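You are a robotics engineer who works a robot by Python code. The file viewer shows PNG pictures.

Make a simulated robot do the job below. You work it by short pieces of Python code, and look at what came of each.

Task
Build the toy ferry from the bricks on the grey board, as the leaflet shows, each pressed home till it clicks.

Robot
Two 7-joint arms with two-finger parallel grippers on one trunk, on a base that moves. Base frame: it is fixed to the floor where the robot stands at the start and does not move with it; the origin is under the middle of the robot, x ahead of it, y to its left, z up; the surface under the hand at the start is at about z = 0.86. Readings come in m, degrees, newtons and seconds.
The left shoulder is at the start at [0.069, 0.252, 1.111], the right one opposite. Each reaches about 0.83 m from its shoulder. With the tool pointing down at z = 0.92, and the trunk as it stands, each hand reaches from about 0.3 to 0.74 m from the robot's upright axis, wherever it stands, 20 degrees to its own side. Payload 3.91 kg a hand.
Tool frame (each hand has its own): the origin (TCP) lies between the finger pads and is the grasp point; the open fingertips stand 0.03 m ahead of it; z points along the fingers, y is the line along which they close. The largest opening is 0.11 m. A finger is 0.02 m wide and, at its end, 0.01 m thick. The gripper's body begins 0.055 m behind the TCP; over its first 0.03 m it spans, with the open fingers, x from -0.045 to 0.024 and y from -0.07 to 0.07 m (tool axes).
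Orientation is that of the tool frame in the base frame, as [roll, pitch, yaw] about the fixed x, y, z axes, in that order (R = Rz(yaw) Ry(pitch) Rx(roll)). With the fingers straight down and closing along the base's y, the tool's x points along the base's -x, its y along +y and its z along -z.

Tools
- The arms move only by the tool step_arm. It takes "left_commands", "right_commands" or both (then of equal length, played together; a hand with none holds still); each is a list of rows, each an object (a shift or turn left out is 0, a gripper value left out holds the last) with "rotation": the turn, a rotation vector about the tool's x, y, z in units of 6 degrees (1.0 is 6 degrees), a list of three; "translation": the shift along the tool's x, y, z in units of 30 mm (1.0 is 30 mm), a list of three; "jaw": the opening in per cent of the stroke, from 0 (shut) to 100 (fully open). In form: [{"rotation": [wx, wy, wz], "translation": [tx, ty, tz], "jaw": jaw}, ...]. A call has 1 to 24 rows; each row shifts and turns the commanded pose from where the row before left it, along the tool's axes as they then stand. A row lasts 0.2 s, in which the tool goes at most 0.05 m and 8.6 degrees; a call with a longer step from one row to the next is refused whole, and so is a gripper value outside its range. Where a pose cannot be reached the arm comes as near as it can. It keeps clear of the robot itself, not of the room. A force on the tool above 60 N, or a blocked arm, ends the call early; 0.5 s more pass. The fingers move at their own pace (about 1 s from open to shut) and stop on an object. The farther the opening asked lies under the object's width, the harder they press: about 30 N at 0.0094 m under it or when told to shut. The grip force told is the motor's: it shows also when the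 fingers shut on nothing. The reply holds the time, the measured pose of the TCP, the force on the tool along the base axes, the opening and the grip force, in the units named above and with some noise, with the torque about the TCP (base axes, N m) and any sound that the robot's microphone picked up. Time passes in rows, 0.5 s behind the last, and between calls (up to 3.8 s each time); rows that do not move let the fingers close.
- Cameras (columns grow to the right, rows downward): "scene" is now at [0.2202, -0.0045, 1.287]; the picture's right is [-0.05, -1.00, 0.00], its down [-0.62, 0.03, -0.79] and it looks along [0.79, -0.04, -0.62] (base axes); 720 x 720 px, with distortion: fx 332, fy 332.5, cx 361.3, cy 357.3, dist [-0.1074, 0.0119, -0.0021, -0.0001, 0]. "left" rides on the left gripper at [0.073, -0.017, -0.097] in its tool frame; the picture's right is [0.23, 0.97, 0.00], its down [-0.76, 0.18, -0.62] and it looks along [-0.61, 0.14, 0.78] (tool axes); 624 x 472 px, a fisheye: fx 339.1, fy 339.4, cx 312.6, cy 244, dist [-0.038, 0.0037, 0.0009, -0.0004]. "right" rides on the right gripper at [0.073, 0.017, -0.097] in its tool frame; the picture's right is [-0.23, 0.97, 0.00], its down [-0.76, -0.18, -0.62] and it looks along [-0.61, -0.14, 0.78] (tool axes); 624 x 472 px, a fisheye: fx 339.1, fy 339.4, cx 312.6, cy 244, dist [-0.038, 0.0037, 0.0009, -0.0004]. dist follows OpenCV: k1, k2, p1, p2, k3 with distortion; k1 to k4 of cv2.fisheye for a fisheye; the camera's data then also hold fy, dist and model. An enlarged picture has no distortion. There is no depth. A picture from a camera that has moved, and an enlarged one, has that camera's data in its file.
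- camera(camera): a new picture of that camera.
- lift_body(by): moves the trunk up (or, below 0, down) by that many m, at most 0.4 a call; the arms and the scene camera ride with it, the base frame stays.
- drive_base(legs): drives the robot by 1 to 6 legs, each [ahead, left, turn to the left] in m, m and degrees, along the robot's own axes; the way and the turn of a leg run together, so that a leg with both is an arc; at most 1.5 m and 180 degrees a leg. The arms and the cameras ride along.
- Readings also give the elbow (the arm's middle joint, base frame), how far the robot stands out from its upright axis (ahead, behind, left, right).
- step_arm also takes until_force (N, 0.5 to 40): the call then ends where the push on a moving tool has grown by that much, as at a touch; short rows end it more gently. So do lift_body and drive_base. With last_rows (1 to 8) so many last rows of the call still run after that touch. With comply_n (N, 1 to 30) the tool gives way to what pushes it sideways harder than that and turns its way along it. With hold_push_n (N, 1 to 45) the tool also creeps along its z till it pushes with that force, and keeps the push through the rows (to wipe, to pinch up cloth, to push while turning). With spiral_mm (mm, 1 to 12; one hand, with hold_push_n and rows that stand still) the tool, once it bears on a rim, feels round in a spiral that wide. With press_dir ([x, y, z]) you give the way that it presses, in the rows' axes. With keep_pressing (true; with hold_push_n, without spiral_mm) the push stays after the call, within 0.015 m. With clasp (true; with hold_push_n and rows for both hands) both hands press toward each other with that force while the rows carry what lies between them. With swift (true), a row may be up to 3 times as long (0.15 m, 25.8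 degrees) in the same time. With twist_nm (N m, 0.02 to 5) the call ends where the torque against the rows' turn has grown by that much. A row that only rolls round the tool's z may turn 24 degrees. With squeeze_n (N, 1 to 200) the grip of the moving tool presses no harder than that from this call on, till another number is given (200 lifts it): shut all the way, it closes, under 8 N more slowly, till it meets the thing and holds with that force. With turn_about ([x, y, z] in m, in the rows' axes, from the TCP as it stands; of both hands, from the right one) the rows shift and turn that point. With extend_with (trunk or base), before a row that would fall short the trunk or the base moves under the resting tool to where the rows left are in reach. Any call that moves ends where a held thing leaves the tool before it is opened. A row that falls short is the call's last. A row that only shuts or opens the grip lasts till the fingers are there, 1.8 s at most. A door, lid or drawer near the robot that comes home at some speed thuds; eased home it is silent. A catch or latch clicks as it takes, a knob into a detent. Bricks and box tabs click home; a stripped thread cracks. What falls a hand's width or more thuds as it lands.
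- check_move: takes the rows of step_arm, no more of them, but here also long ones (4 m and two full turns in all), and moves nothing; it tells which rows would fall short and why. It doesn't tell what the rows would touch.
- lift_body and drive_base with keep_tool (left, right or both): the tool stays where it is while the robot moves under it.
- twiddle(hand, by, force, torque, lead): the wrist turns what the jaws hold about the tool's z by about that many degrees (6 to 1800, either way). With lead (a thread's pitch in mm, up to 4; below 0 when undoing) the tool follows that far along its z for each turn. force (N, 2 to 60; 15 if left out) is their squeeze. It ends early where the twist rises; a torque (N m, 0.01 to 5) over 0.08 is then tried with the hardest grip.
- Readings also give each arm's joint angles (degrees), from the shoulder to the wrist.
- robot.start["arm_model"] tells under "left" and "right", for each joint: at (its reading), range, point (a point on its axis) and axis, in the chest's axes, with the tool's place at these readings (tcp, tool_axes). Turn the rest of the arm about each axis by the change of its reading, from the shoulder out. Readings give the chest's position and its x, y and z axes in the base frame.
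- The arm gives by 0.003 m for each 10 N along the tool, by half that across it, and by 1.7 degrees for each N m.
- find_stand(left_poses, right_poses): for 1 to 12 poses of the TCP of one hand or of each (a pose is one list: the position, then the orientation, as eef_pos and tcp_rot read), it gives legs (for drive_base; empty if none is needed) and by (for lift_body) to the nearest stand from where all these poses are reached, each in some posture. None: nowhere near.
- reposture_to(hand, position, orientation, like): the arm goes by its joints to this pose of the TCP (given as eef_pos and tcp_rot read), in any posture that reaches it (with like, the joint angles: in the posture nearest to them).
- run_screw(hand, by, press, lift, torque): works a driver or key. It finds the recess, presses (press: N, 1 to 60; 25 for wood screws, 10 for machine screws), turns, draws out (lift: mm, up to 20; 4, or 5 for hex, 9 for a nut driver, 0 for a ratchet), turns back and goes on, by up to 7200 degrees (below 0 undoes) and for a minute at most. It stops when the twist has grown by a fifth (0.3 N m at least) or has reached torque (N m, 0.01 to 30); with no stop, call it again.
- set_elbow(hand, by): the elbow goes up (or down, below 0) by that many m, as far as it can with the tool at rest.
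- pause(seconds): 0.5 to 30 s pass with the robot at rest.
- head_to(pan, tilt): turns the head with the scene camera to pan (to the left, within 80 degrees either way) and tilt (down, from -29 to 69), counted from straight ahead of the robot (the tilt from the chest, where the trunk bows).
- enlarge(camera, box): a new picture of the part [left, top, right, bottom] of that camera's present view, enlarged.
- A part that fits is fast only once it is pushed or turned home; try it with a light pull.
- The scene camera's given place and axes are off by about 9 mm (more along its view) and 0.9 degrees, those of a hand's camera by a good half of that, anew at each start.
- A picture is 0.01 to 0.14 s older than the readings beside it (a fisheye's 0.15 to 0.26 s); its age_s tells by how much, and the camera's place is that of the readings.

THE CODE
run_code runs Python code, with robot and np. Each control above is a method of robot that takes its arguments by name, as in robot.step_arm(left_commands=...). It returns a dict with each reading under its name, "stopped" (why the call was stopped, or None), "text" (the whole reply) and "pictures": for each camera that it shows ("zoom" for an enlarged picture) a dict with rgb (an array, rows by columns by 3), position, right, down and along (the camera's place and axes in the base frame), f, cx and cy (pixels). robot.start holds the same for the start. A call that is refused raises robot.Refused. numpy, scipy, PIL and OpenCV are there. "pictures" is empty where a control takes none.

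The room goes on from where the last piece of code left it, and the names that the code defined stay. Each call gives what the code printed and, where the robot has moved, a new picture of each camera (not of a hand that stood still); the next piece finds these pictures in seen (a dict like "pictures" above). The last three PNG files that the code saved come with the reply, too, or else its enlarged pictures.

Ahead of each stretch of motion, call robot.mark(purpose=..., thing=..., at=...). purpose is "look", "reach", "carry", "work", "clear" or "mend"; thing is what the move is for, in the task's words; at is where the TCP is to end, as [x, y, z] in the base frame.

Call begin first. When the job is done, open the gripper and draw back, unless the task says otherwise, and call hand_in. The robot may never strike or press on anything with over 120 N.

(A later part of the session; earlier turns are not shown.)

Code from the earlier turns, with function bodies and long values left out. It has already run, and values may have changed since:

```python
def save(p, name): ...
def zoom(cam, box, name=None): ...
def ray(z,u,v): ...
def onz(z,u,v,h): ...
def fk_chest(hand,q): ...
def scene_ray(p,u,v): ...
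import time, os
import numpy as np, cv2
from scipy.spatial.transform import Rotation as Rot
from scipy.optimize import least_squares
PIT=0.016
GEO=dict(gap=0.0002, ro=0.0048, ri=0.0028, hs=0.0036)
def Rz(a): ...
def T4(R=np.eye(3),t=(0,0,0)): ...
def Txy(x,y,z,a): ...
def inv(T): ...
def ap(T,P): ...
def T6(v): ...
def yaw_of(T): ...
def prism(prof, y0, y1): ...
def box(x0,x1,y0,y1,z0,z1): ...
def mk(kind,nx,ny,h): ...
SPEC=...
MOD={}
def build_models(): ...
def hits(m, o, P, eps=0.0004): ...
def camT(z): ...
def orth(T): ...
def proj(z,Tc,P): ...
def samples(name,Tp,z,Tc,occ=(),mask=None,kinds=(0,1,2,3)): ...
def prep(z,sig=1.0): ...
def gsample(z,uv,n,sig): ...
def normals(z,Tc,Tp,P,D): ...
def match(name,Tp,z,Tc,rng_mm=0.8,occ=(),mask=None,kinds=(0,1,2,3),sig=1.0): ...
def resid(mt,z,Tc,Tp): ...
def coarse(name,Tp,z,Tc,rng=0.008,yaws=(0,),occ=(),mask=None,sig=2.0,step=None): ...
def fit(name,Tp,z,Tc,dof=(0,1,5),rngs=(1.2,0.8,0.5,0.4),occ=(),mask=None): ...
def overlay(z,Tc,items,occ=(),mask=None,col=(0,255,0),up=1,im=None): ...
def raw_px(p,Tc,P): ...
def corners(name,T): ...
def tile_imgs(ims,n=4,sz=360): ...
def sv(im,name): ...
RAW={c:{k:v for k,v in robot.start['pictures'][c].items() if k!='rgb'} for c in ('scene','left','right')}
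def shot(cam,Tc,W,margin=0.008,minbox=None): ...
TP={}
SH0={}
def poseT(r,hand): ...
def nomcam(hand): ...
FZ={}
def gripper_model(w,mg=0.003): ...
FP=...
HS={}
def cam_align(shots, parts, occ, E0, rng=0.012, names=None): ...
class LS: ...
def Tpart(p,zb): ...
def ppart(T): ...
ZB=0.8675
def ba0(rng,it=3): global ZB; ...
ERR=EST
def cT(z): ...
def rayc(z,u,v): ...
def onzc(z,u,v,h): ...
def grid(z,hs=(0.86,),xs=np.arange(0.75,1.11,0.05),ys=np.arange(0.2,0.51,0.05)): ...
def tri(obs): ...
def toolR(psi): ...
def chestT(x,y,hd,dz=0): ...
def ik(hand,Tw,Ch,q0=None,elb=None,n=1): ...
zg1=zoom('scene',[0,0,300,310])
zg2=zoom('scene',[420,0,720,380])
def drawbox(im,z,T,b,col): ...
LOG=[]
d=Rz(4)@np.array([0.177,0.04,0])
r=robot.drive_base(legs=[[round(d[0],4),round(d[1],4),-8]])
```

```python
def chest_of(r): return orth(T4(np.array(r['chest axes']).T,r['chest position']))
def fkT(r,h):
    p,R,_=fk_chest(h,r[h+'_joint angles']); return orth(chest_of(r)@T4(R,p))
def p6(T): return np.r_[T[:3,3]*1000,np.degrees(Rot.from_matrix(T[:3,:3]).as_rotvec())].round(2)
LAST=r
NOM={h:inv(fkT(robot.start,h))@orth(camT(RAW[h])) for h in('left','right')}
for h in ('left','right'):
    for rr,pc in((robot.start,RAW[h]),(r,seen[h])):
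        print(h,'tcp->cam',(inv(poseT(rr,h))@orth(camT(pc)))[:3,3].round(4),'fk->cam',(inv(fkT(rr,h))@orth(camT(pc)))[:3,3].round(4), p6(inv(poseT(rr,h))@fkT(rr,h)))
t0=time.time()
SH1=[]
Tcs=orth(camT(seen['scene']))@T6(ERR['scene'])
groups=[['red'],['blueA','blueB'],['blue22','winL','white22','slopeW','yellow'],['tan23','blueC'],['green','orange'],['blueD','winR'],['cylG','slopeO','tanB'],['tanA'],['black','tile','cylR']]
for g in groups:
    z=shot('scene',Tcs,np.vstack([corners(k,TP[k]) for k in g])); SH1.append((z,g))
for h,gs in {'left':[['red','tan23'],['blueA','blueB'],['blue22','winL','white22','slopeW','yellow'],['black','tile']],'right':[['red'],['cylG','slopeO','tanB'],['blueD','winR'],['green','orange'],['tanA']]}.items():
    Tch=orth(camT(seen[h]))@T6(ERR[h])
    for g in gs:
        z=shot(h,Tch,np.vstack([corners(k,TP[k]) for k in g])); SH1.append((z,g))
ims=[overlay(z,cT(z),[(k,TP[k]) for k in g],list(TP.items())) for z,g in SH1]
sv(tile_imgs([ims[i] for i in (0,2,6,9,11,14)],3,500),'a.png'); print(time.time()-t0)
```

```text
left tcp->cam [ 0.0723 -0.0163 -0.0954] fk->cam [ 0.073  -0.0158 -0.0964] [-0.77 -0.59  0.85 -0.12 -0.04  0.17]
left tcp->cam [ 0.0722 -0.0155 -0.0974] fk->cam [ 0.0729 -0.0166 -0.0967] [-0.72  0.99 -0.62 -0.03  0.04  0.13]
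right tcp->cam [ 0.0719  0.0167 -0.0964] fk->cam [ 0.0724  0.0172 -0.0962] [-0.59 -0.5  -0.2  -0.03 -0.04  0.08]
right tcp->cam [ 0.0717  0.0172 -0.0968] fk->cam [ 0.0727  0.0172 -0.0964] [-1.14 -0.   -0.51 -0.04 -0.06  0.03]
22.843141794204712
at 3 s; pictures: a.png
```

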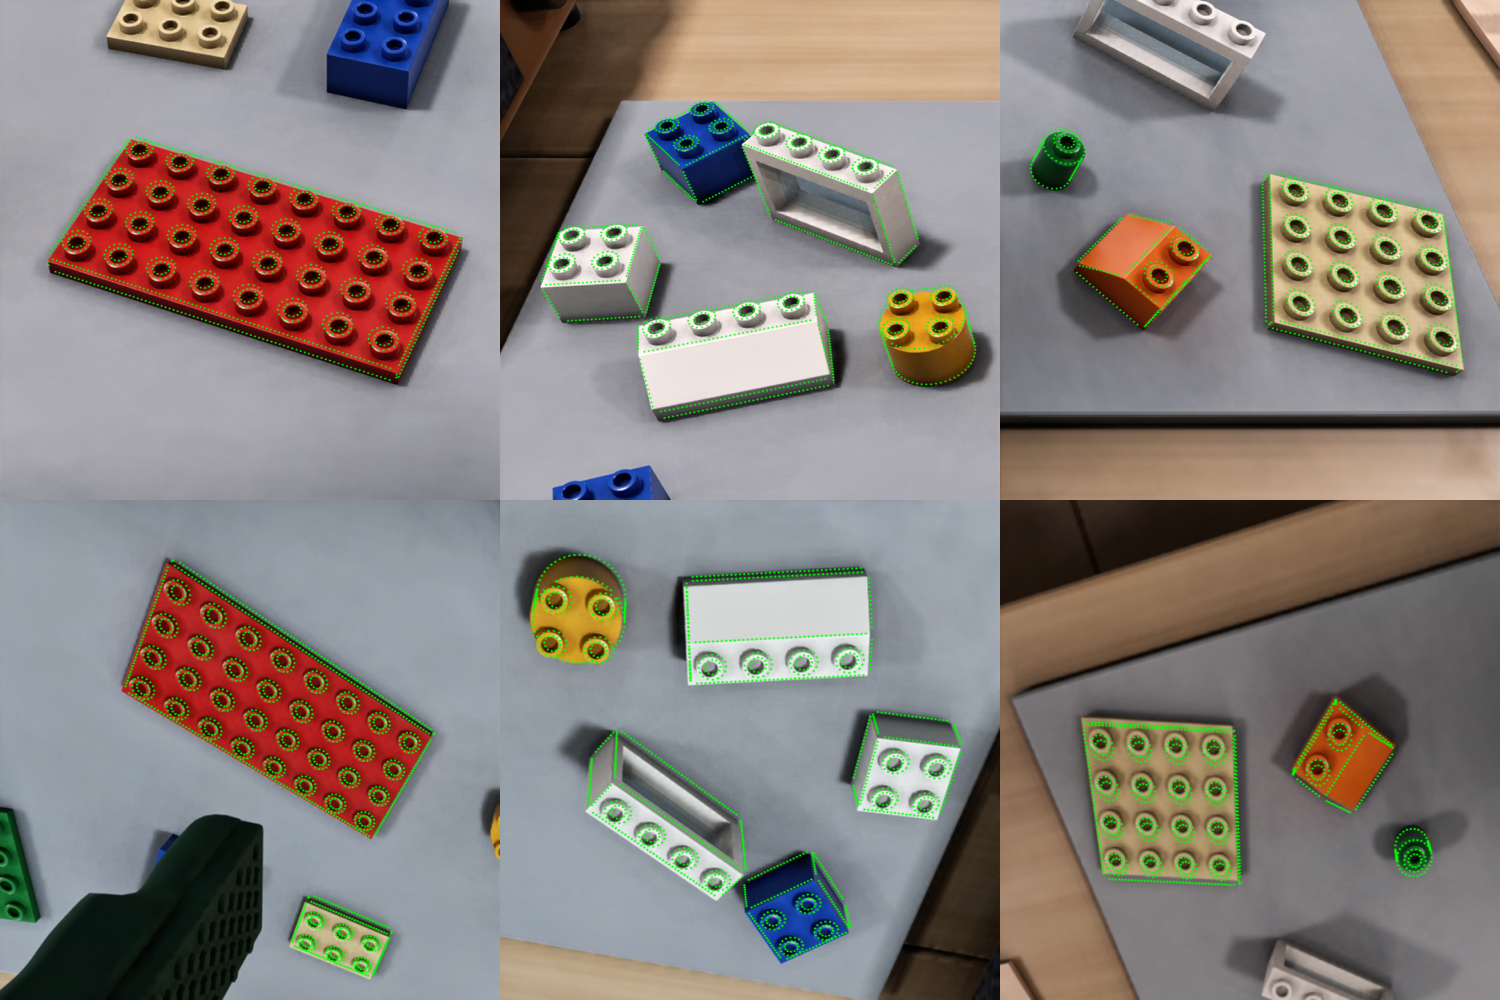

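```python
# stations: list of dicts(cam, C0, obs=[(key,name,z,mt)]); world part variables keyed by name@epoch
ST=[]
PV={k:ppart(TP[k]) for k in TP}
STN=np.array([.0004]*3+[.0008]*3)
def add_station(cam,shots,occ_extra=()):
    st=dict(cam=cam,C0=orth(camT(shots[0][0])),shots=shots,occ=list(occ_extra),d=np.zeros(6),obs=[]); ST.append(st); return st
def stT(st): return st['C0']@T6(ERR[st['cam']])@T6(st['d'])
def rematch(st,rng):
    st['obs']=[]; Tc=stT(st); occ=list(TP.items())+st['occ']
    for z,names in st['shots']:
        for k in names:
            mt=match(k,TP[k],z,Tc,rng,occ)
            if mt is None or len(mt['P'])<30: continue
            zz={q:z[q] for q in('f','cx','cy')}; st['obs'].append((k,np.eye(4),zz,mt))
def ba(it=3,sts=None):
    global ZB
    ls=LS(); ls.var('zb',[ZB])
    for c in ERR: ls.var(c,ERR[c])
    for k in PV: ls.var('p'+k,PV[k])
    for i,st in enumerate(ST):
        ls.var(i,st['d']); ls.add([i],lambda d:d/STN)
        for k,Trel,z,mt in st['obs']:
            sg=0.2*np.sqrt(len(mt['P'])/25)*st.get('sg',1)
            ls.add([st['cam'],i,'p'+k,'zb'],lambda e,d,p,zb,mt=mt,z=z,C0=st['C0'],sg=sg,Trel=Trel: resid(mt,z,C0@T6(e)@T6(d),Tpart(p,zb[0])@Trel)*mt['w']/sg,0.25/sg)
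    ls.add(['scene'],lambda e:e/np.array([.005,.005,.008,.009,.009,.009]))
    for h in FP:
        Tt=orth(camT(RAW[h]))@inv(NOM[h])
        ls.add([h],lambda e:e/np.array([.003,.003,.005,.005,.005,.005]))
        ls.add([h],lambda e,h=h,Tt=Tt:np.concatenate([(proj(FZ[zk],orth(camT(FZ[zk]))@T6(e),ap(Tt,[sx*.0092,sy*.055,.03]))-uv)/8 for zk,uv,(sx,sy) in FP[h]]))
    ls.solve(it); ZB=ls.v['zb'][0]
    for c in ERR: ERR[c]=ls.v[c]
    for k in PV:
        PV[k]=ls.v['p'+k]
        if k in LOOSE: TP[k]=Tpart(PV[k],ZB)
    for i,st in enumerate(ST): st['d']=ls.v[i]
    return ls
LOOSE=set(TP)
for h,sg in (('left',1),('right',-1)):
    NOM[h]=orth(T4(np.array([[0.2245*sg,0.9745,0],[-0.7608,0.1753*sg,-0.6249],[-0.609,0.1403*sg,0.7807]]).T,[0.0724,-0.0167*sg,-0.0965]))
g0=[(gripper_model(.11,0.003),poseT(robot.start,h)) for h in('left','right')]
g1=[(gripper_model(.11,0.003),poseT(r,h)) for h in('left','right')]
add_station('scene',[(z,[k]) for k,z in SH0.items()],g0)
for h in('left','right'): add_station(h,[(z,list(TP)) for (c,i),z in HS.items() if c==h and (c,i) not in [('left',0),('right',2)]],g0)
for c in('scene','left','right'): add_station(c,[(z,g) for z,g in SH1 if z['cam']==c],g1)
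t0=time.time()
for rg in (1.5,1.0,0.7,0.5,0.5):
    for st in ST: rematch(st,rg)
    ls=ba(2)
def report(ls):
    print('zb',round(ZB,5),ls.sd['zb'].round(5))
    for c in ERR: print(c,(ERR[c]*1000).round(2),(ls.sd[c]*1000).round(2))
    for st in ST[-8:]: print(st['cam'],(st['d']*1000).round(2),round(float(np.median(np.abs(np.concatenate([resid(mt,z,stT(st),Tpart(PV[k],ZB)@Tr) for k,Tr,z,mt in st['obs']])))),3))
report(ls)
for k in TP: print(k,TP[k][:2,3].round(4),round(yaw_of(TP[k]),1))
print(time.time()-t0)
```

```text
zb 0.86814 [0.00092]
left [-3.58 -0.67 -3.09  2.31  4.08  2.33] [0.53 0.55 1.03 0.89 1.25 1.34]
right [-3.07 -7.14 -3.45 -0.9  -0.41 -4.4 ] [0.55 0.54 1.   0.87 1.26 1.34]
scene [-8.04  5.06 -0.9   7.57  0.39 -9.05] [0.68 0.6  1.01 0.69 1.24 1.23]
scene [-0.03  0.15 -0.11 -0.03  0.05 -0.01] 0.159
left [-0.38  0.24 -0.59 -1.44  0.03 -0.15] 0.188
right [-0.21 -0.19  0.02  0.6  -0.02  0.02] 0.223
scene [-0.02 -0.12  0.11  0.09 -0.05 -0.06] 0.159
left [0.24 0.15 0.61 1.26 0.03 0.23] 0.166
right [ 0.17 -0.23 -0.14 -0.44  0.02 -0.13] 0.27
red [0.7124 0.0011] 60.5
blueA [0.6648 0.2178] 10.9
blueB [0.6203 0.1274] 41.0
blueC [ 0.8158 -0.0615] 155.3
blueD [ 0.6765 -0.2549] 79.0
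blue22 [0.8786 0.2156] 36.5
tanA [0.5669 0.009 ] 58.4
tanB [ 0.5168 -0.2573] 66.4
tan23 [0.8344 0.0196] 68.0
orange [ 0.8293 -0.2495] 0.7
slopeW [0.7565 0.1887] -171.5
slopeO [ 0.5273 -0.1747] 33.8
cylR [0.5413 0.1632] 178.7
cylG [ 0.5733 -0.1585] -147.0
winL [0.8322 0.157 ] 55.8
winR [ 0.6205 -0.2179] 44.8
green [ 0.8041 -0.1747] 86.5
yellow [0.7566 0.1185] 86.9
white22 [0.8079 0.2459] 87.3
black [0.5681 0.2912] 84.4
tile [0.5624 0.2294] 70.3
21.727818489074707
at 3 s; pictures: none, as the robot has not moved
```

```python
src4=r'''
def psi_of(T): return np.degrees(np.arctan2(-T[1,0],-T[0,0]))
def wrap(a): return (a+180)%360-180
def toolT(p,psi): return T4(Rz(psi)@np.diag([-1.,1,-1]),p)
def sstep(t): t=np.clip(t,0,1); return t*t*(3-2*t)
def bez(Ps,u):
    Q=[np.asarray(p,float)[None]*np.ones((len(u),1)) for p in Ps]; u=u[:,None]
    while len(Q)>1: Q=[(1-u)*a+u*b for a,b in zip(Q[:-1],Q[1:])]
    return Q[0]
def path(T0,T1,ctrl=(),dpsi=None,r0=0.0,r1=1.0,v=0.042,w=8.2,acc=2.5,n=None):
    # Bezier way from T0 to T1; the turn runs between the fractions r0 and r1 of the way
    u=np.linspace(0,1,400); P=bez([T0[:3,3],*ctrl,T1[:3,3]],u); s=np.r_[0,np.cumsum(np.linalg.norm(np.diff(P,axis=0),axis=1))]
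    if dpsi is None: dpsi=wrap(psi_of(T1)-psi_of(T0))
    fr=s/s[-1] if s[-1]>1e-6 else u; g=np.clip((fr-r0)/(r1-r0),0,1); g=0.6*g+0.4*sstep(g)
    rest=Rot.from_matrix((Rz(dpsi)@T0[:3,:3]).T@T1[:3,:3]).as_rotvec()
    c=np.r_[0,np.cumsum(np.maximum(np.diff(s)/v,np.abs(np.diff(g))*(abs(dpsi)+np.degrees(np.linalg.norm(rest)))/w)+1e-9)]
    N=n or int(np.ceil(c[-1]+min(acc,c[-1]*1.0+0.6)))
    k=np.arange(N)+.5; vel=np.minimum(1,np.minimum(k,N-k)/min(acc,N/2)); q=np.cumsum(vel)/vel.sum()*c[-1]
    out=[]
    for x in q:
        gi=np.interp(x,c,g); out.append(T4(Rz(dpsi*gi)@T0[:3,:3]@Rot.from_rotvec(rest*gi).as_matrix(),[np.interp(x,c,P[:,j]) for j in range(3)]))
    return out
def rows_of(T0,Ts,jaws=None):
    rows=[]
    for i,T in enumerate(Ts):
        D=inv(T0)@T; row=dict(translation=[float(x) for x in D[:3,3]/0.03],rotation=[float(x) for x in np.degrees(Rot.from_matrix(D[:3,:3]).as_rotvec())/6]); T0=T
        if jaws is not None and jaws[i] is not None: row['jaw']=float(np.clip(jaws[i]/0.11*100,0,100))
        rows.append(row)
    return rows
'''
exec(src4); open('vis.py','a').write(src4)
CMD={h:orth(camT(seen[h]))@inv(NOM[h]) for h in('left','right')}
TOOL=dict(CMD); PIC={h:seen[h] for h in('left','right','scene')}
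def run(moves,verbose=True,**kw):
    # moves: {hand:(poses,jaws)}
    global LAST
    n=max(len(m[0]) for m in moves.values()); args={}
    for h,(Ts,jw) in moves.items():
        rows=rows_of(CMD[h],Ts,jw); rows+=[dict(translation=[0,0,0])]*(n-len(rows)); args[h+'_commands']=rows
    for i in range(0,n,24):
        r=robot.step_arm(**{k:v[i:i+24] for k,v in args.items()},**kw); LOG.append(r); LAST=r
        if r['stopped']: break
    for h,(Ts,jw) in moves.items():
        CMD[h]=Ts[-1]; TOOL[h]=poseT(r,h)
        if verbose:
            print(h,'t',r['clock'],'rows',n,'pos',r[h+'_eef_pos'],'meas-cmd',((TOOL[h][:3,3]-CMD[h][:3,3])*1000).round(1),np.degrees(Rot.from_matrix(TOOL[h][:3,:3]@CMD[h][:3,:3].T).as_rotvec()).round(2),'F',r[h+'_ft_force'],'M',r[h+'_moment'],'w',r[h+'_grip_width'],'gf',r[h+'_grasp_force'],'q',r[h+'_joint angles'],'elb',r[h+'_elbow'])
    known=('clock','left_','right_','trunk travel','robot x','stands out','chest ','head pan')
    ex=[l for l in r['text'].split('\n') if not l.startswith(known)]
    if r['stopped'] or ex: print('STOPPED',r['stopped'],ex)
    return r
def check(h,Ts,T0=None):
    rows=rows_of(CMD[h] if T0 is None else T0,Ts)
    return robot.check_move(**{h+'_commands':rows[:24]})['text']
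Tg=toolT([*TP['blueA'][:2,3],ZB+0.03+0.045],yaw_of(TP['blueA']))
Ts=path(CMD['left'],Tg,ctrl=[Tg[:3,3]+[0,0,0.12]])
print(len(Ts),check('left',Ts))
robot.mark(purpose='reach',thing='blue 2x4 brick (step 2)',at=[*map(float,Tg[:2,3]),float(ZB+0.036)])
r=run({'left':(Ts,list(np.linspace(0.105,0.056,len(Ts))))})
print(r['text']); print(r['pictures'].keys())
```

```text
9 every row is in reach
left t 5.5 rows 9 pos [0.6665, 0.2173, 0.9446] meas-cmd [ 1.7 -0.5  1.5] [ 0.18  0.14 -0.38] F [1.0, 0.0, -0.5] M [0.01, -0.01, 0.0] w 0.0559 gf 0.1 q [129.9, 52.6, -99.5, 114.6, -84.2, 86.8, -100.2] elb [0.527, 0.4926, 1.1459]
STOPPED None ["left joints allow a turn about the tool's z of: [70.0, -270.0]"]
clock: 5.5
left_eef_pos: [0.6665, 0.2173, 0.9446]
left_tcp_rot: [179.8, -0.1, -169.5]
left_ft_force: [1.0, 0.0, -0.5]
left_moment: [0.01, -0.01, 0.0]
left_grip_width: 0.0559
left_grasp_force: 0.1
left_joint angles: [129.9, 52.6, -99.5, 114.6, -84.2, 86.8, -100.2]
left_elbow: [0.527, 0.4926, 1.1459]
right_eef_pos: [0.5461, -0.1765, 1.1633]
right_tcp_rot: [180.0, 0.0, 172.0]
right_ft_force: [-0.5, 0.4, 0.6]
right_moment: [-0.01, -0.04, 0.0]
right_grip_width: 0.1099
right_grasp_force: 0.1
right_joint angles: [145.6, 38.9, -78.0, 109.2, -59.4, 108.7, -102.2]
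right_elbow: [0.4209, -0.4359, 1.2429]
left joints allow a turn about the tool's z of: [70.0, -270.0]
trunk travel left (down, up): [-0.375, 0.139]
robot x, y, heading: [0.1739, 0.0387, -7.8]
stands out: [0.515, 0.299, 0.568, 0.507]
chest position: [0.223, 0.0332, 1.1223]
chest axes: [[0.8664, -0.121, -0.4844], [0.1384, 0.9904, 0.0], [0.4798, -0.0671, 0.8748]]
head pan, tilt: [-0.1, 53.9]
dict_keys([])
at 5 s; pictures: scene, left
```

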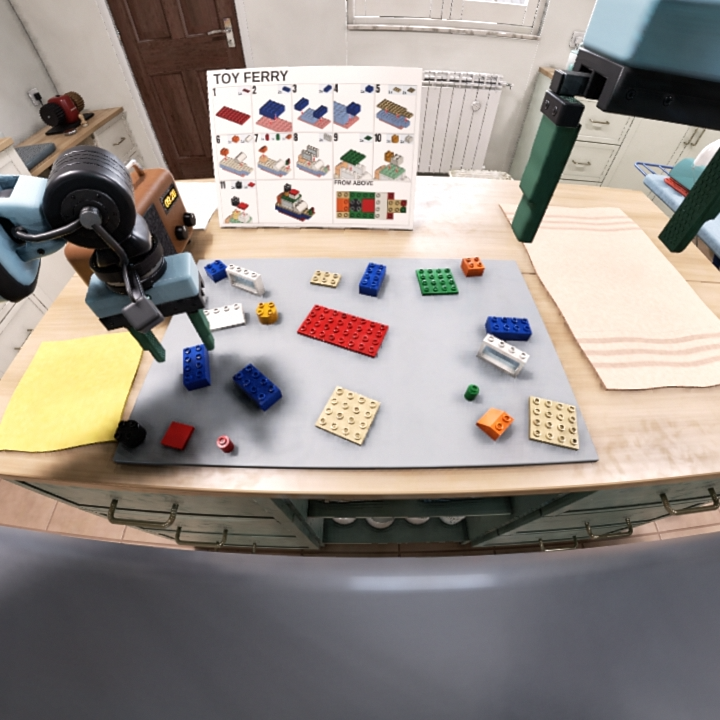

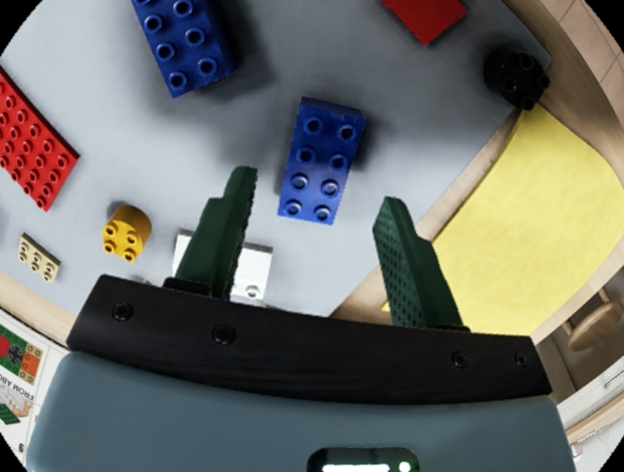

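```python
def cur(h):
    p=robot.camera(camera=h)['pictures'][h]; PIC[h]=p
    if h!='scene': TOOL[h]=orth(camT(p))@inv(NOM[h])
    return orth(camT(p))@T6(ERR[h])
def gocc(mg=0.002): return [(gripper_model(LAST[h+'_grip_width'],mg),TOOL[h]) for h in('left','right')]
def look(h,groups,rngs=(2.0,1.2,0.8,0.5,0.4),show='a.png'):
    Tc=cur(h); shots=[(shot(h,Tc,np.vstack([corners(k,TP[k]) for k in g]),margin=0.004),g) for g in groups]
    st=add_station(h,shots,gocc())
    for rg in rngs:
        rematch(st,rg)
        s=least_squares(lambda d:np.r_[np.concatenate([resid(mt,z,st['C0']@T6(ERR[h])@T6(d*1e-3),TP[k])*mt['w'] for k,_,z,mt in st['obs']]),d*0.1],st['d']*1e3,loss='soft_l1',f_scale=0.15); st['d']=s.x*1e-3
    print('free station offset',(st['d']*1000).round(2))
    if show: sv(tile_imgs([overlay(z,stT(st),[(k,TP[k]) for k in g],list(TP.items())+st['occ']) for z,g in shots],min(2,len(shots)),624),show)
    return st
st=look('left',[['blueA'],['blueB'],['yellow','slopeW'],['red']])
print('cam-derived - cmd',((TOOL['left'][:3,3]-CMD['left'][:3,3])*1000).round(2),'reading - cam',((poseT(LAST,'left')[:3,3]-TOOL['left'][:3,3])*1000).round(2),'fk-cam',((fkT(LAST,'left')[:3,3]-TOOL['left'][:3,3])*1000).round(2))
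print(np.degrees(Rot.from_matrix(TOOL['left'][:3,:3]@CMD['left'][:3,:3].T).as_rotvec()).round(2))
ls=ba(3); report(ls)
```

```text
free station offset [ 0.86 -1.41  0.   -8.83 -7.   -4.22]
cam-derived - cmd [-0.85  0.48 -0.4 ] reading - cam [ 2.53 -0.98  1.85] fk-cam [ 1.76 -0.34  2.25]
[ 0.15  0.28 -0.21]
zb 0.86818 [0.00089]
left [-3.32 -0.76 -3.25  2.09  2.81  1.36] [0.5  0.53 0.96 0.79 1.03 1.21]
right [-3.07 -7.07 -3.45 -0.73 -0.41 -4.82] [0.53 0.54 0.98 0.85 1.15 1.22]
scene [-7.91  5.2  -0.95  7.69  0.21 -9.36] [0.65 0.6  0.97 0.68 1.11 1.13]
scene [-0.04  0.13 -0.12 -0.06  0.04  0.01] 0.157
left [-0.35  0.16 -0.45 -1.18  0.79  0.18] 0.186
right [-0.22 -0.22 -0.06  0.57 -0.04  0.03] 0.219
scene [-0.02 -0.1   0.11  0.12 -0.04 -0.09] 0.157
left [0.33 0.03 0.69 1.45 0.75 0.43] 0.163
right [ 0.19 -0.18 -0.07 -0.41  0.04 -0.16] 0.264
left [-0.11  0.17 -0.23 -0.44 -1.51 -0.56] 0.37
at 5 s; pictures: a.png
```

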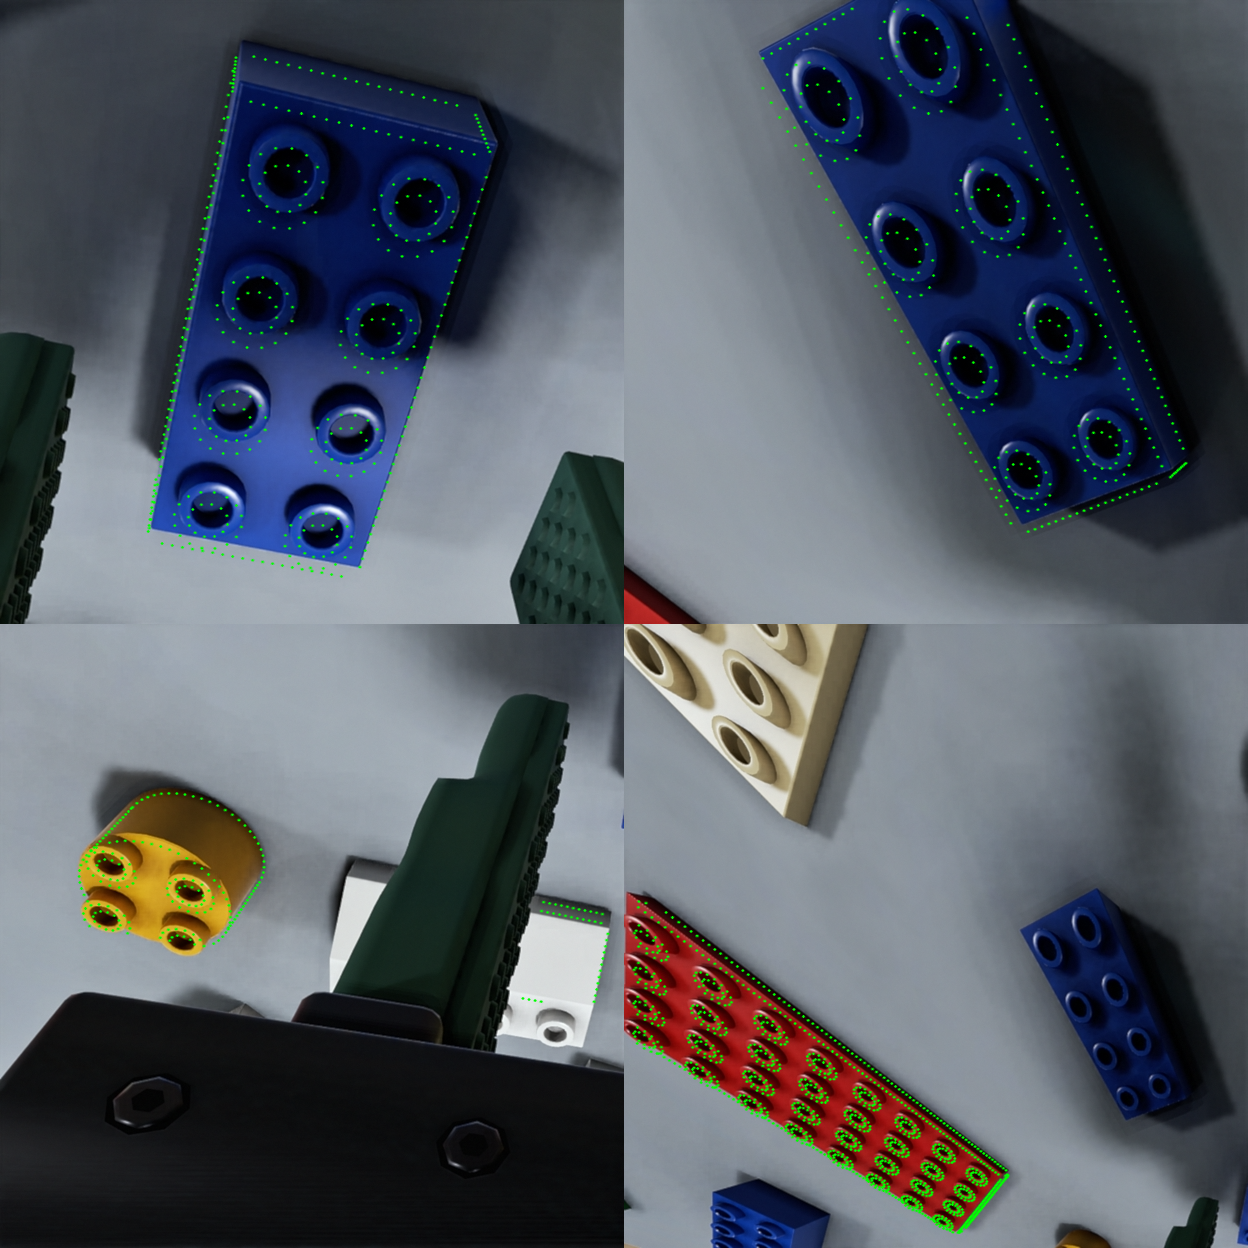

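```python
def align(st,rng=0.005,rngs=(0.8,0.6,0.5,0.4,0.35),pri=0.1):
    h=st['cam']; occ=list(TP.items())+st['occ']; obs=[]; st['d']=np.zeros(6); Tc=stT(st)
    for z,g in st['shots']:
        for k in g:
            P,_,_=samples(k,TP[k],z,Tc,occ)
            if len(P)<60: continue
            T2,sc=coarse(k,TP[k],z,Tc,rng=rng,occ=occ,step=0.0004,sig=2.0); c=P.mean(0)
            obs.append((z,k,ap(TP[k],c),proj(z,Tc,ap(T2,c)),len(P)))
    def f(d): return np.r_[np.concatenate([(proj(z,st['C0']@T6(ERR[h])@T6(d*1e-3),P)-uv)/z['f']*200*min(1,n/200) for z,k,P,uv,n in obs]),d*np.array([.1,.1,.15,.1,.1,.1])]
    s=least_squares(f,np.zeros(6),loss='soft_l1',f_scale=0.3); st['d']=s.x*1e-3
    print('coarse',s.x.round(1),[(o[1],round(float(np.hypot(*r)),1)) for o,r in zip(obs,s.fun[:-6].reshape(-1,2))])
    for rg in rngs:
        rematch(st,rg)
        s=least_squares(lambda d:np.r_[np.concatenate([resid(mt,z,st['C0']@T6(ERR[h])@T6(d*1e-3),TP[k])*mt['w'] for k,_,z,mt in st['obs']]),d*pri],st['d']*1e3,loss='soft_l1',f_scale=0.15); st['d']=s.x*1e-3
    print('free station offset',(st['d']*1000).round(2),[(k,round(float(np.median(np.abs(resid(mt,z,stT(st),TP[k])))),2)) for k,_,z,mt in st['obs']])
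def showst(st,name='a.png'):
    sv(tile_imgs([overlay(z,stT(st),[(k,TP[k]) for k in g],list(TP.items())+st['occ']) for z,g in st['shots']],min(2,len(st['shots'])),624),name)
align(st); 
for i in range(2):
    ls=ba(3); rematch(st,0.4)
report(ls); showst(st)
```

```text
coarse [-1.4  1.6  0.2 -0.4  2.6 -0.6] [('blueA', 0.2), ('blueB', 0.2), ('yellow', 0.1), ('red', 0.1)]
free station offset [-1.42  1.38  0.4  -1.38  2.43 -1.77] [('blueA', 0.14), ('blueB', 0.24), ('yellow', 0.16), ('red', 0.2)]
zb 0.86816 [0.00089]
left [-4.02 -0.53 -3.4   3.26  5.47  0.77] [0.5  0.53 0.96 0.77 1.02 1.2 ]
right [-3.4  -7.03 -3.48  0.02  0.37 -5.96] [0.53 0.54 0.98 0.85 1.15 1.22]
scene [ -7.34   5.43  -1.29   7.24  -0.8  -10.17] [0.65 0.6  0.97 0.68 1.11 1.13]
scene [ 0.02  0.09 -0.17  0.01 -0.05  0.14] 0.154
left [-0.25 -0.17 -0.86 -1.22 -0.2   0.36] 0.185
right [-0.33 -0.24 -0.16  0.54 -0.11  0.04] 0.219
scene [-0.07 -0.06  0.16  0.05  0.05 -0.22] 0.155
left [ 0.45 -0.3   0.63  1.69 -0.08  0.75] 0.164
right [ 0.21 -0.19  0.03 -0.35  0.08 -0.21] 0.262
left [-0.44  0.85  0.22 -0.62  0.31 -1.09] 0.182
at 5 s; pictures: a.png
```

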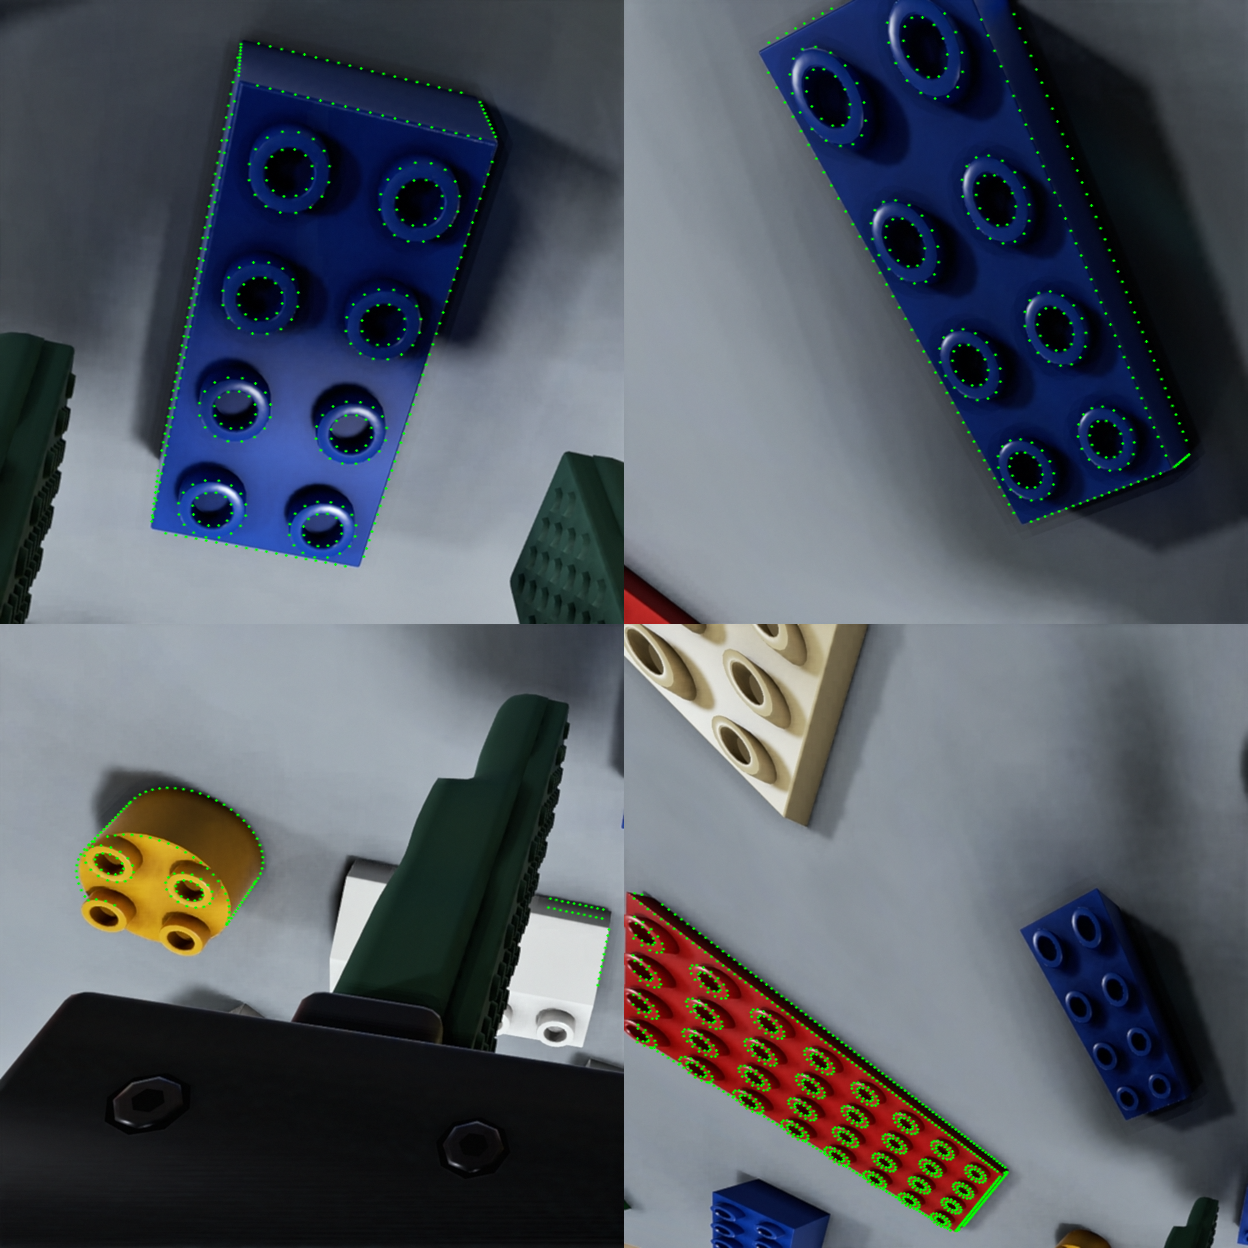

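```python
def geo_basis(k,P,K):
    m=MOD[k]; a=m['nx']*PIT/2-GEO['gap']; b=m['ny']*PIT/2-GEO['gap']; B=np.zeros((len(P),6,3)); body=K<2
    B[body&(np.abs(np.abs(P[:,0])-a)<1e-6),0,0]=-1; B[body&(np.abs(np.abs(P[:,1])-b)<1e-6),0,1]=-1; B[:,0,:2]*=np.sign(P[:,:2])
    S=np.array(m['studs']); 
    if len(S):
        c=S[np.argmin(np.linalg.norm(P[:,None,:2]-S[None],axis=2),1)]; rad=P[:,:2]-c; rad/=np.linalg.norm(rad,axis=1)[:,None]+1e-12
        B[K==2,1,:2]=rad[K==2]; B[K==3,2,:2]=rad[K==3]; B[K>=2,3,2]=1
    B[:,4 if m['h']>0.01 else 5,2]=np.minimum(P[:,2]/m['h'],1)
    return B
def geofit():
    ls=LS(); ls.var('g',np.zeros(6)); n=0
    for s_ in ST:
        for k,_,z,mt in s_['obs']:
            if MOD[k]['kind']!='box' or mt['ppm']<2.8: continue
            B=geo_basis(k,mt['P'],mt['K']); key='o%d'%n; n+=1; ls.var(key,np.zeros(3)); Tc=stT(s_)
            def fn(g,o,mt=mt,B=B,z=z,Tc=Tc,k=k):
                m2=dict(mt); m2['P']=mt['P']+np.einsum('nij,i->nj',B,g); return resid(m2,z,Tc,TP[k]@T4(t=o))*mt['w']/0.2
            ls.add(['g',key],fn,1.0); ls.add([key],lambda o:o/0.001)
    ls.solve(5); return ls.v['g'],n
g,n=geofit(); print(n,'d gap,ro,ri,hs,HB,HP',(g*1000).round(2))
```

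```text
34 d gap,ro,ri,hs,HB,HP [ 0.07 -0.15  0.06  0.66 -0.32 -0.42]
at 5 s; pictures: none, as the robot has not moved
```

```python
GEO.update(gap=0.00025,ro=0.00468,ri=0.00285,hs=0.0043); build_models()
for it in range(2):
    for s_ in ST: rematch(s_,0.5)
    ls=ba(2)
    g,n=geofit(); print(n,'d gap,ro,ri,hs,HB,HP',(g*1000).round(2))
report(ls); align(st); showst(st)
```

```text
34 d gap,ro,ri,hs,HB,HP [ 0.02 -0.05 -0.01 -0.01 -0.31 -0.41]
34 d gap,ro,ri,hs,HB,HP [ 0.02 -0.04  0.01 -0.02 -0.3  -0.42]
zb 0.86798 [0.00089]
left [-3.76 -0.45 -3.44  3.77  4.44  0.17] [0.5  0.52 0.96 0.74 1.   1.2 ]
right [-3.55 -7.16 -3.51 -0.49  0.48 -5.78] [0.53 0.53 0.98 0.82 1.15 1.22]
scene [ -7.42   5.43  -1.48   7.5   -0.42 -10.48] [0.65 0.6  0.97 0.66 1.1  1.12]
scene [ 0.05 -0.01 -0.19 -0.13 -0.16  0.12] 0.105
left [-0.21  0.12 -0.78 -0.86 -0.03  0.37] 0.142
right [-0.42 -0.   -0.17  1.19 -0.03 -0.02] 0.2
scene [-0.1   0.05  0.18  0.19  0.15 -0.2 ] 0.084
left [ 0.58 -0.44  0.71  1.41 -0.08  0.78] 0.122
right [ 0.25 -0.45  0.04 -1.   -0.03 -0.14] 0.262
left [-0.57  0.7   0.06 -0.69  0.13 -1.15] 0.163
coarse [-0.5  0.9  0.2  0.1  0.3 -1.6] [('blueA', 0.1), ('blueB', 0.0), ('yellow', 0.1), ('red', 0.1)]
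free station offset [-0.52  0.48  0.   -1.8  -0.01 -1.84] [('blueA', 0.07), ('blueB', 0.1), ('yellow', 0.1), ('red', 0.21)]
at 5 s; pictures: a.png
```

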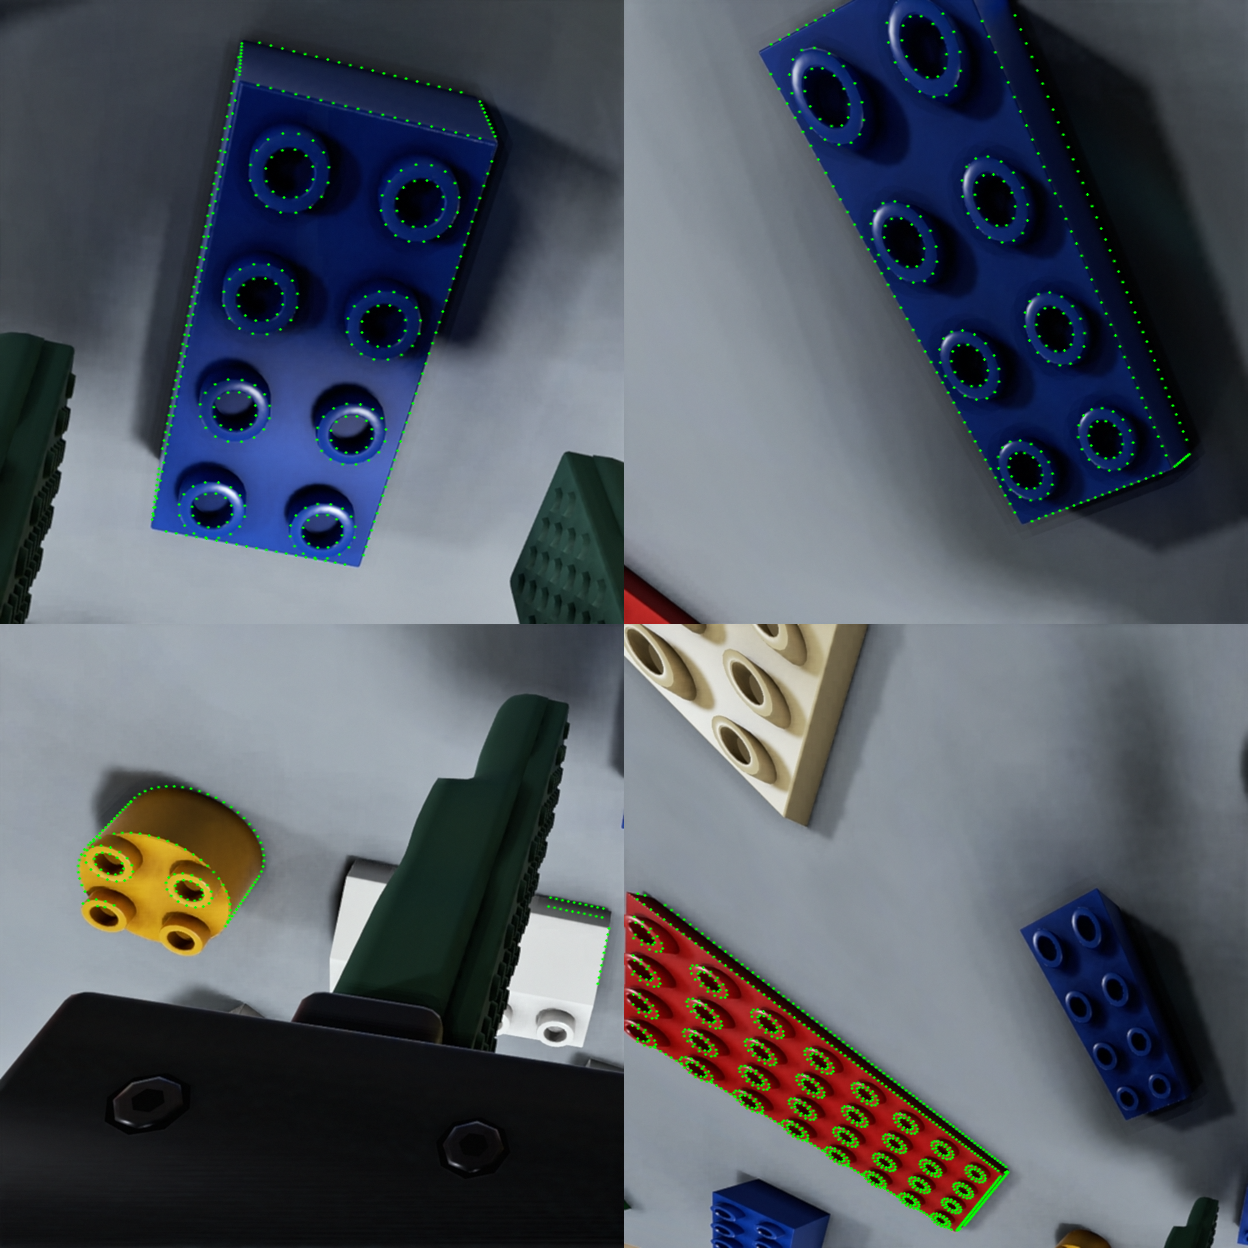

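```python
def build2():
    build_models()
    for m in MOD.values(): m['P'][m['K']==1,2]+=0.00035
build2()
def XT(h): return NOM[h]@T6(ERR[h])      # tool -> true camera
def toolvis(st): return stT(st)@inv(XT(st['cam']))
FERRY=TP['red']@T4(Rz(180))               # x to the bow (near right), y to port
def tgt(X,Y,Zz,a=0): return Txy(X/1000,Y/1000,Zz/1000,a)
TG=dict(red=tgt(0,0,0),blueA=tgt(-16,16,6.4),blueB=tgt(-16,-16,6.4),blueD=tgt(32,0,6.4,90),blueC=tgt(-64,0,6.4,90),blue22=tgt(64,0,6.4),
 tanA=tgt(-48,0,25.6),tanB=tgt(16,0,25.6),tan23=tgt(72,0,25.6),orange=tgt(-64,0,32),slopeW=tgt(32,0,32),slopeO=tgt(-64,0,51.2,180),cylR=tgt(88,8,32),cylG=tgt(88,-8,32),
 winL=tgt(-16,-24,32),winR=tgt(-16,24,32),green=tgt(-16,0,70.4),yellow=tgt(-32,0,76.8),white22=tgt(0,0,76.8),black=tgt(-32,0,96),tile=tgt(0,0,96))
BUILT=['red']; HELD={}
def grasp_pose(k,psi,tip,dx=0.0,T=None):
    T=TP[k] if T is None else T
    p=T[:3,3]+[0,0,tip+0.03]; G=toolT(p,psi); return G@T4(t=(dx,0,0))
def corr(h,Tvis,Tgt,gain=1.0):
    # command that should bring the seen tool pose Tvis to Tgt
    dp=(CMD[h][:3,3]-Tvis[:3,3])*gain; dr=Rot.from_matrix(CMD[h][:3,:3]@Tvis[:3,:3].T).as_rotvec()*gain
    return T4(Rot.from_rotvec(dr).as_matrix()@Tgt[:3,:3],Tgt[:3,3]+dp)
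def diff(A,B): return np.r_[(A[:3,3]-B[:3,3])*1000,np.degrees(Rot.from_matrix(A[:3,:3]@B[:3,:3].T).as_rotvec())].round(2)
h='left'; k='blueA'
Tv=toolvis(st); print('vis-cmd',diff(Tv,CMD[h]))
G=grasp_pose(k,yaw_of(TP[k]),0.0078); Gc=corr(h,Tv,G,0.7)
Ts=path(CMD[h],Gc,v=0.02); 
r=run({h:(Ts+[Gc],[None]*len(Ts)+[0.018])})
HELD[h]=(k,inv(G)@TP[k]); print(r['text'][:200])
```

```text
vis-cmd [-0.12  0.22  0.03  0.13  0.16 -0.12]
left t 7.4 rows 6 pos [0.6645, 0.2179, 0.9063] meas-cmd [1.  0.5 0.5] [ 0.23 -0.06  0.08] F [-0.8, 0.6, -0.1] M [0.0, 0.01, 0.0] w 0.0304 gf 30.1 q [125.8, 52.5, -101.0, 115.2, -88.9, 83.2, -98.8] elb [0.5336, 0.4934, 1.1329]
STOPPED None ["left joints allow a turn about the tool's z of: [70.0, -270.0]"]
clock: 7.4
left_eef_pos: [0.6645, 0.2179, 0.9063]
left_tcp_rot: [179.9, 0.2, -168.9]
left_ft_force: [-0.8, 0.6, -0.1]
left_moment: [0.0, 0.01, 0.0]
left_grip_width: 0.0304
left_grasp_force: 30.1
left_
at 7 s; pictures: scene, left
```

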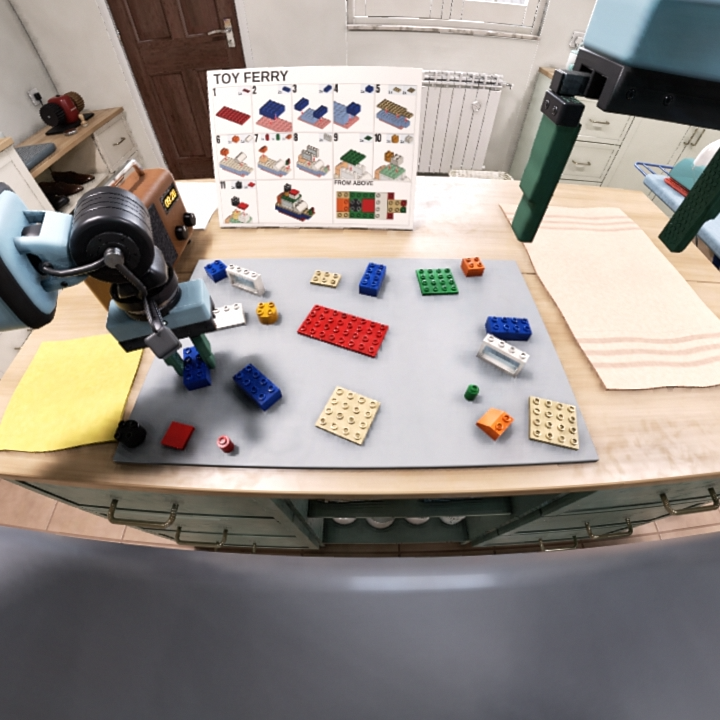

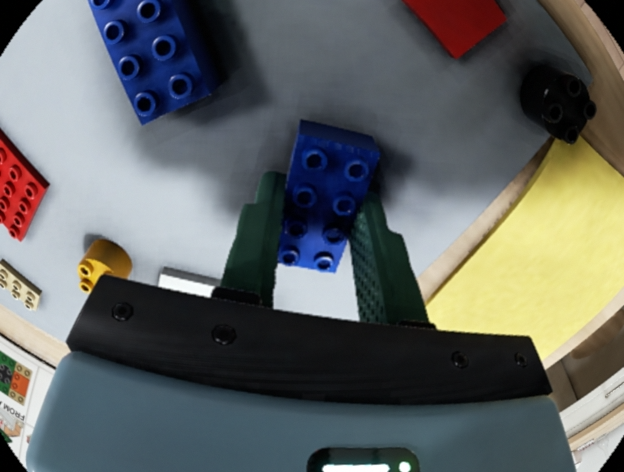

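```python
def fitp(name,Tp,z,Tc,sd,rngs=(0.8,0.6,0.5,0.4,0.35),occ=(),Tprior=None):
    # 6-dof fit with priors sd (mm, deg) about Tprior
    Tprior=Tp if Tprior is None else Tprior; sc=np.array([1e-3]*3+[np.pi/180]*3)
    D=inv(Tprior)@Tp; x=np.r_[D[:3,3],Rot.from_matrix(D[:3,:3]).as_rotvec()]/sc
    for rg in rngs:
        mt=match(name,Tprior@T6(x*sc),z,Tc,rg,occ); sg=0.12*np.sqrt(max(1,len(mt['P'])/40))
        for _ in range(3):
            r0=resid(mt,z,Tc,Tprior@T6(x*sc)); w=mt['w']/np.sqrt(1+(r0/0.18)**2)
            x=least_squares(lambda x:np.r_[resid(mt,z,Tc,Tprior@T6(x*sc))*w/sg,x/np.array(sd)],x,method='lm').x
    T=Tprior@T6(x*sc); mt['rms']=float(np.median(np.abs(resid(mt,z,Tc,T)))); return T,mt
def fit_held(h,show='b.png',rng=0.003,yaws=(0,),sd=(2,2,1.0,0.6,0.6,1.5)):
    k,H=HELD[h]; Tc=cur(h); Tt=TOOL[h]; T=Tt@H
    z=shot(h,Tc,corners(k,T),margin=0.003); occ=gocc(0.0012)
    T1,_=coarse(k,T,z,Tc,rng=rng,yaws=yaws,occ=occ,step=0.0004)
    T1,mt=fitp(k,T1,z,Tc,sd,occ=occ)
    H1=inv(Tt)@T1; HELD[h]=(k,H1)
    ex=np.degrees(np.arctan2(H1[1,0],H1[0,0])); 
    print('held',k,'pos',(H1[:3,3]*1000).round(2),'tilt',np.degrees(H1[:2,2]).round(2),'yaw',round((ex+45)%90-45,2),'rms',round(mt['rms'],3),len(mt['P']),'world z',round(T1[2,3],4))
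    im=overlay(z,Tc,[(k,T1)],occ)
    if show: sv(im,show)
    return im
fit_held('left')
def hover_pose(h,dz,Tf=None):
    k,H=HELD[h]; T=(FERRY if Tf is None else Tf)@TG[k]; best=None
    sym={'slopeW':[0],'slopeO':[0]}.get(k,[0,90,180,270] if SPEC[k][1]==SPEC[k][2] else [0,180])
    for a in sym:
        Tt=T4(t=(0,0,dz))@T@T4(Rz(a))@inv(H); e=abs(wrap(psi_of(Tt)-PSI[k]))
        if best is None or e<best[0]: best=(e,Tt)
    return best[1]
PSI={'blueA':60.5}
def obstacles(skip=()): return [(k,TP[k]) for k in TP if k not in skip]
def clearance(h,Ts,w,held=True,skip=()):
    # least gap (m) between the fingertips / held part and the boxes of the other parts along a way
    pts=[(x,s*(w/2+y),zz) for x in(-.01,0,.01) for s in(1,-1) for y,zz in((0,.03),(.01,.03),(0,.02),(.01,.018),(.018,.005),(.018,-.02))]
    sk=list(skip)
    if held and h in HELD:
        k,H=HELD[h]; m=MOD[k]; sk.append(k)
        pts+=list(ap(H,[(x,y,0) for x in np.linspace(-1,1,2*m['nx']+1)*(m['nx']*PIT/2) for y in np.linspace(-1,1,2*m['ny']+1)*(m['ny']*PIT/2)]))
    pts=np.array(pts); out=[]
    seq=[CMD[h]]+list(Ts)
    for A,B in zip(seq[:-1],seq[1:]):
        best=(9,None)
        W=np.vstack([ap(A,pts)*(1-u)+ap(B,pts)*u for u in(.25,.5,.75,1)])
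        for k2,T2 in obstacles(sk):
            m=MOD[k2]; Q=ap(inv(T2),W); top=m['h']+(GEO['hs'] if m['studs'] else 0)
            d=np.linalg.norm(np.maximum(0,np.stack([np.abs(Q[:,0])-m['nx']*PIT/2,np.abs(Q[:,1])-m['ny']*PIT/2,Q[:,2]-top],1)),axis=1).min()
            if d<best[0]: best=(d,k2)
        out.append((int(best[0]*1000),best[1]))
    return out
Th=hover_pose('left',0.012)
Ts=path(CMD['left'],Th,ctrl=[CMD['left'][:3,3]+[0,0,0.075],Th[:3,3]+[0,0,0.06]],r0=0.1,r1=0.88)
print(len(Ts),clearance('left',Ts,0.031),check('left',Ts))
```

```text
held blueA pos [ 0.16 -0.14 37.59] tilt [-0.18 -0.16] yaw 0.38 rms 0.062 333 world z 0.8682
11 [(34, 'blueB'), (25, 'blueB'), (19, 'blueB'), (25, 'blueB'), (31, 'blueB'), (36, 'yellow'), (36, 'yellow'), (35, 'yellow'), (31, 'red'), (15, 'red'), (7, 'red')] every row is in reach
at 7 s; pictures: scene, b.png
```

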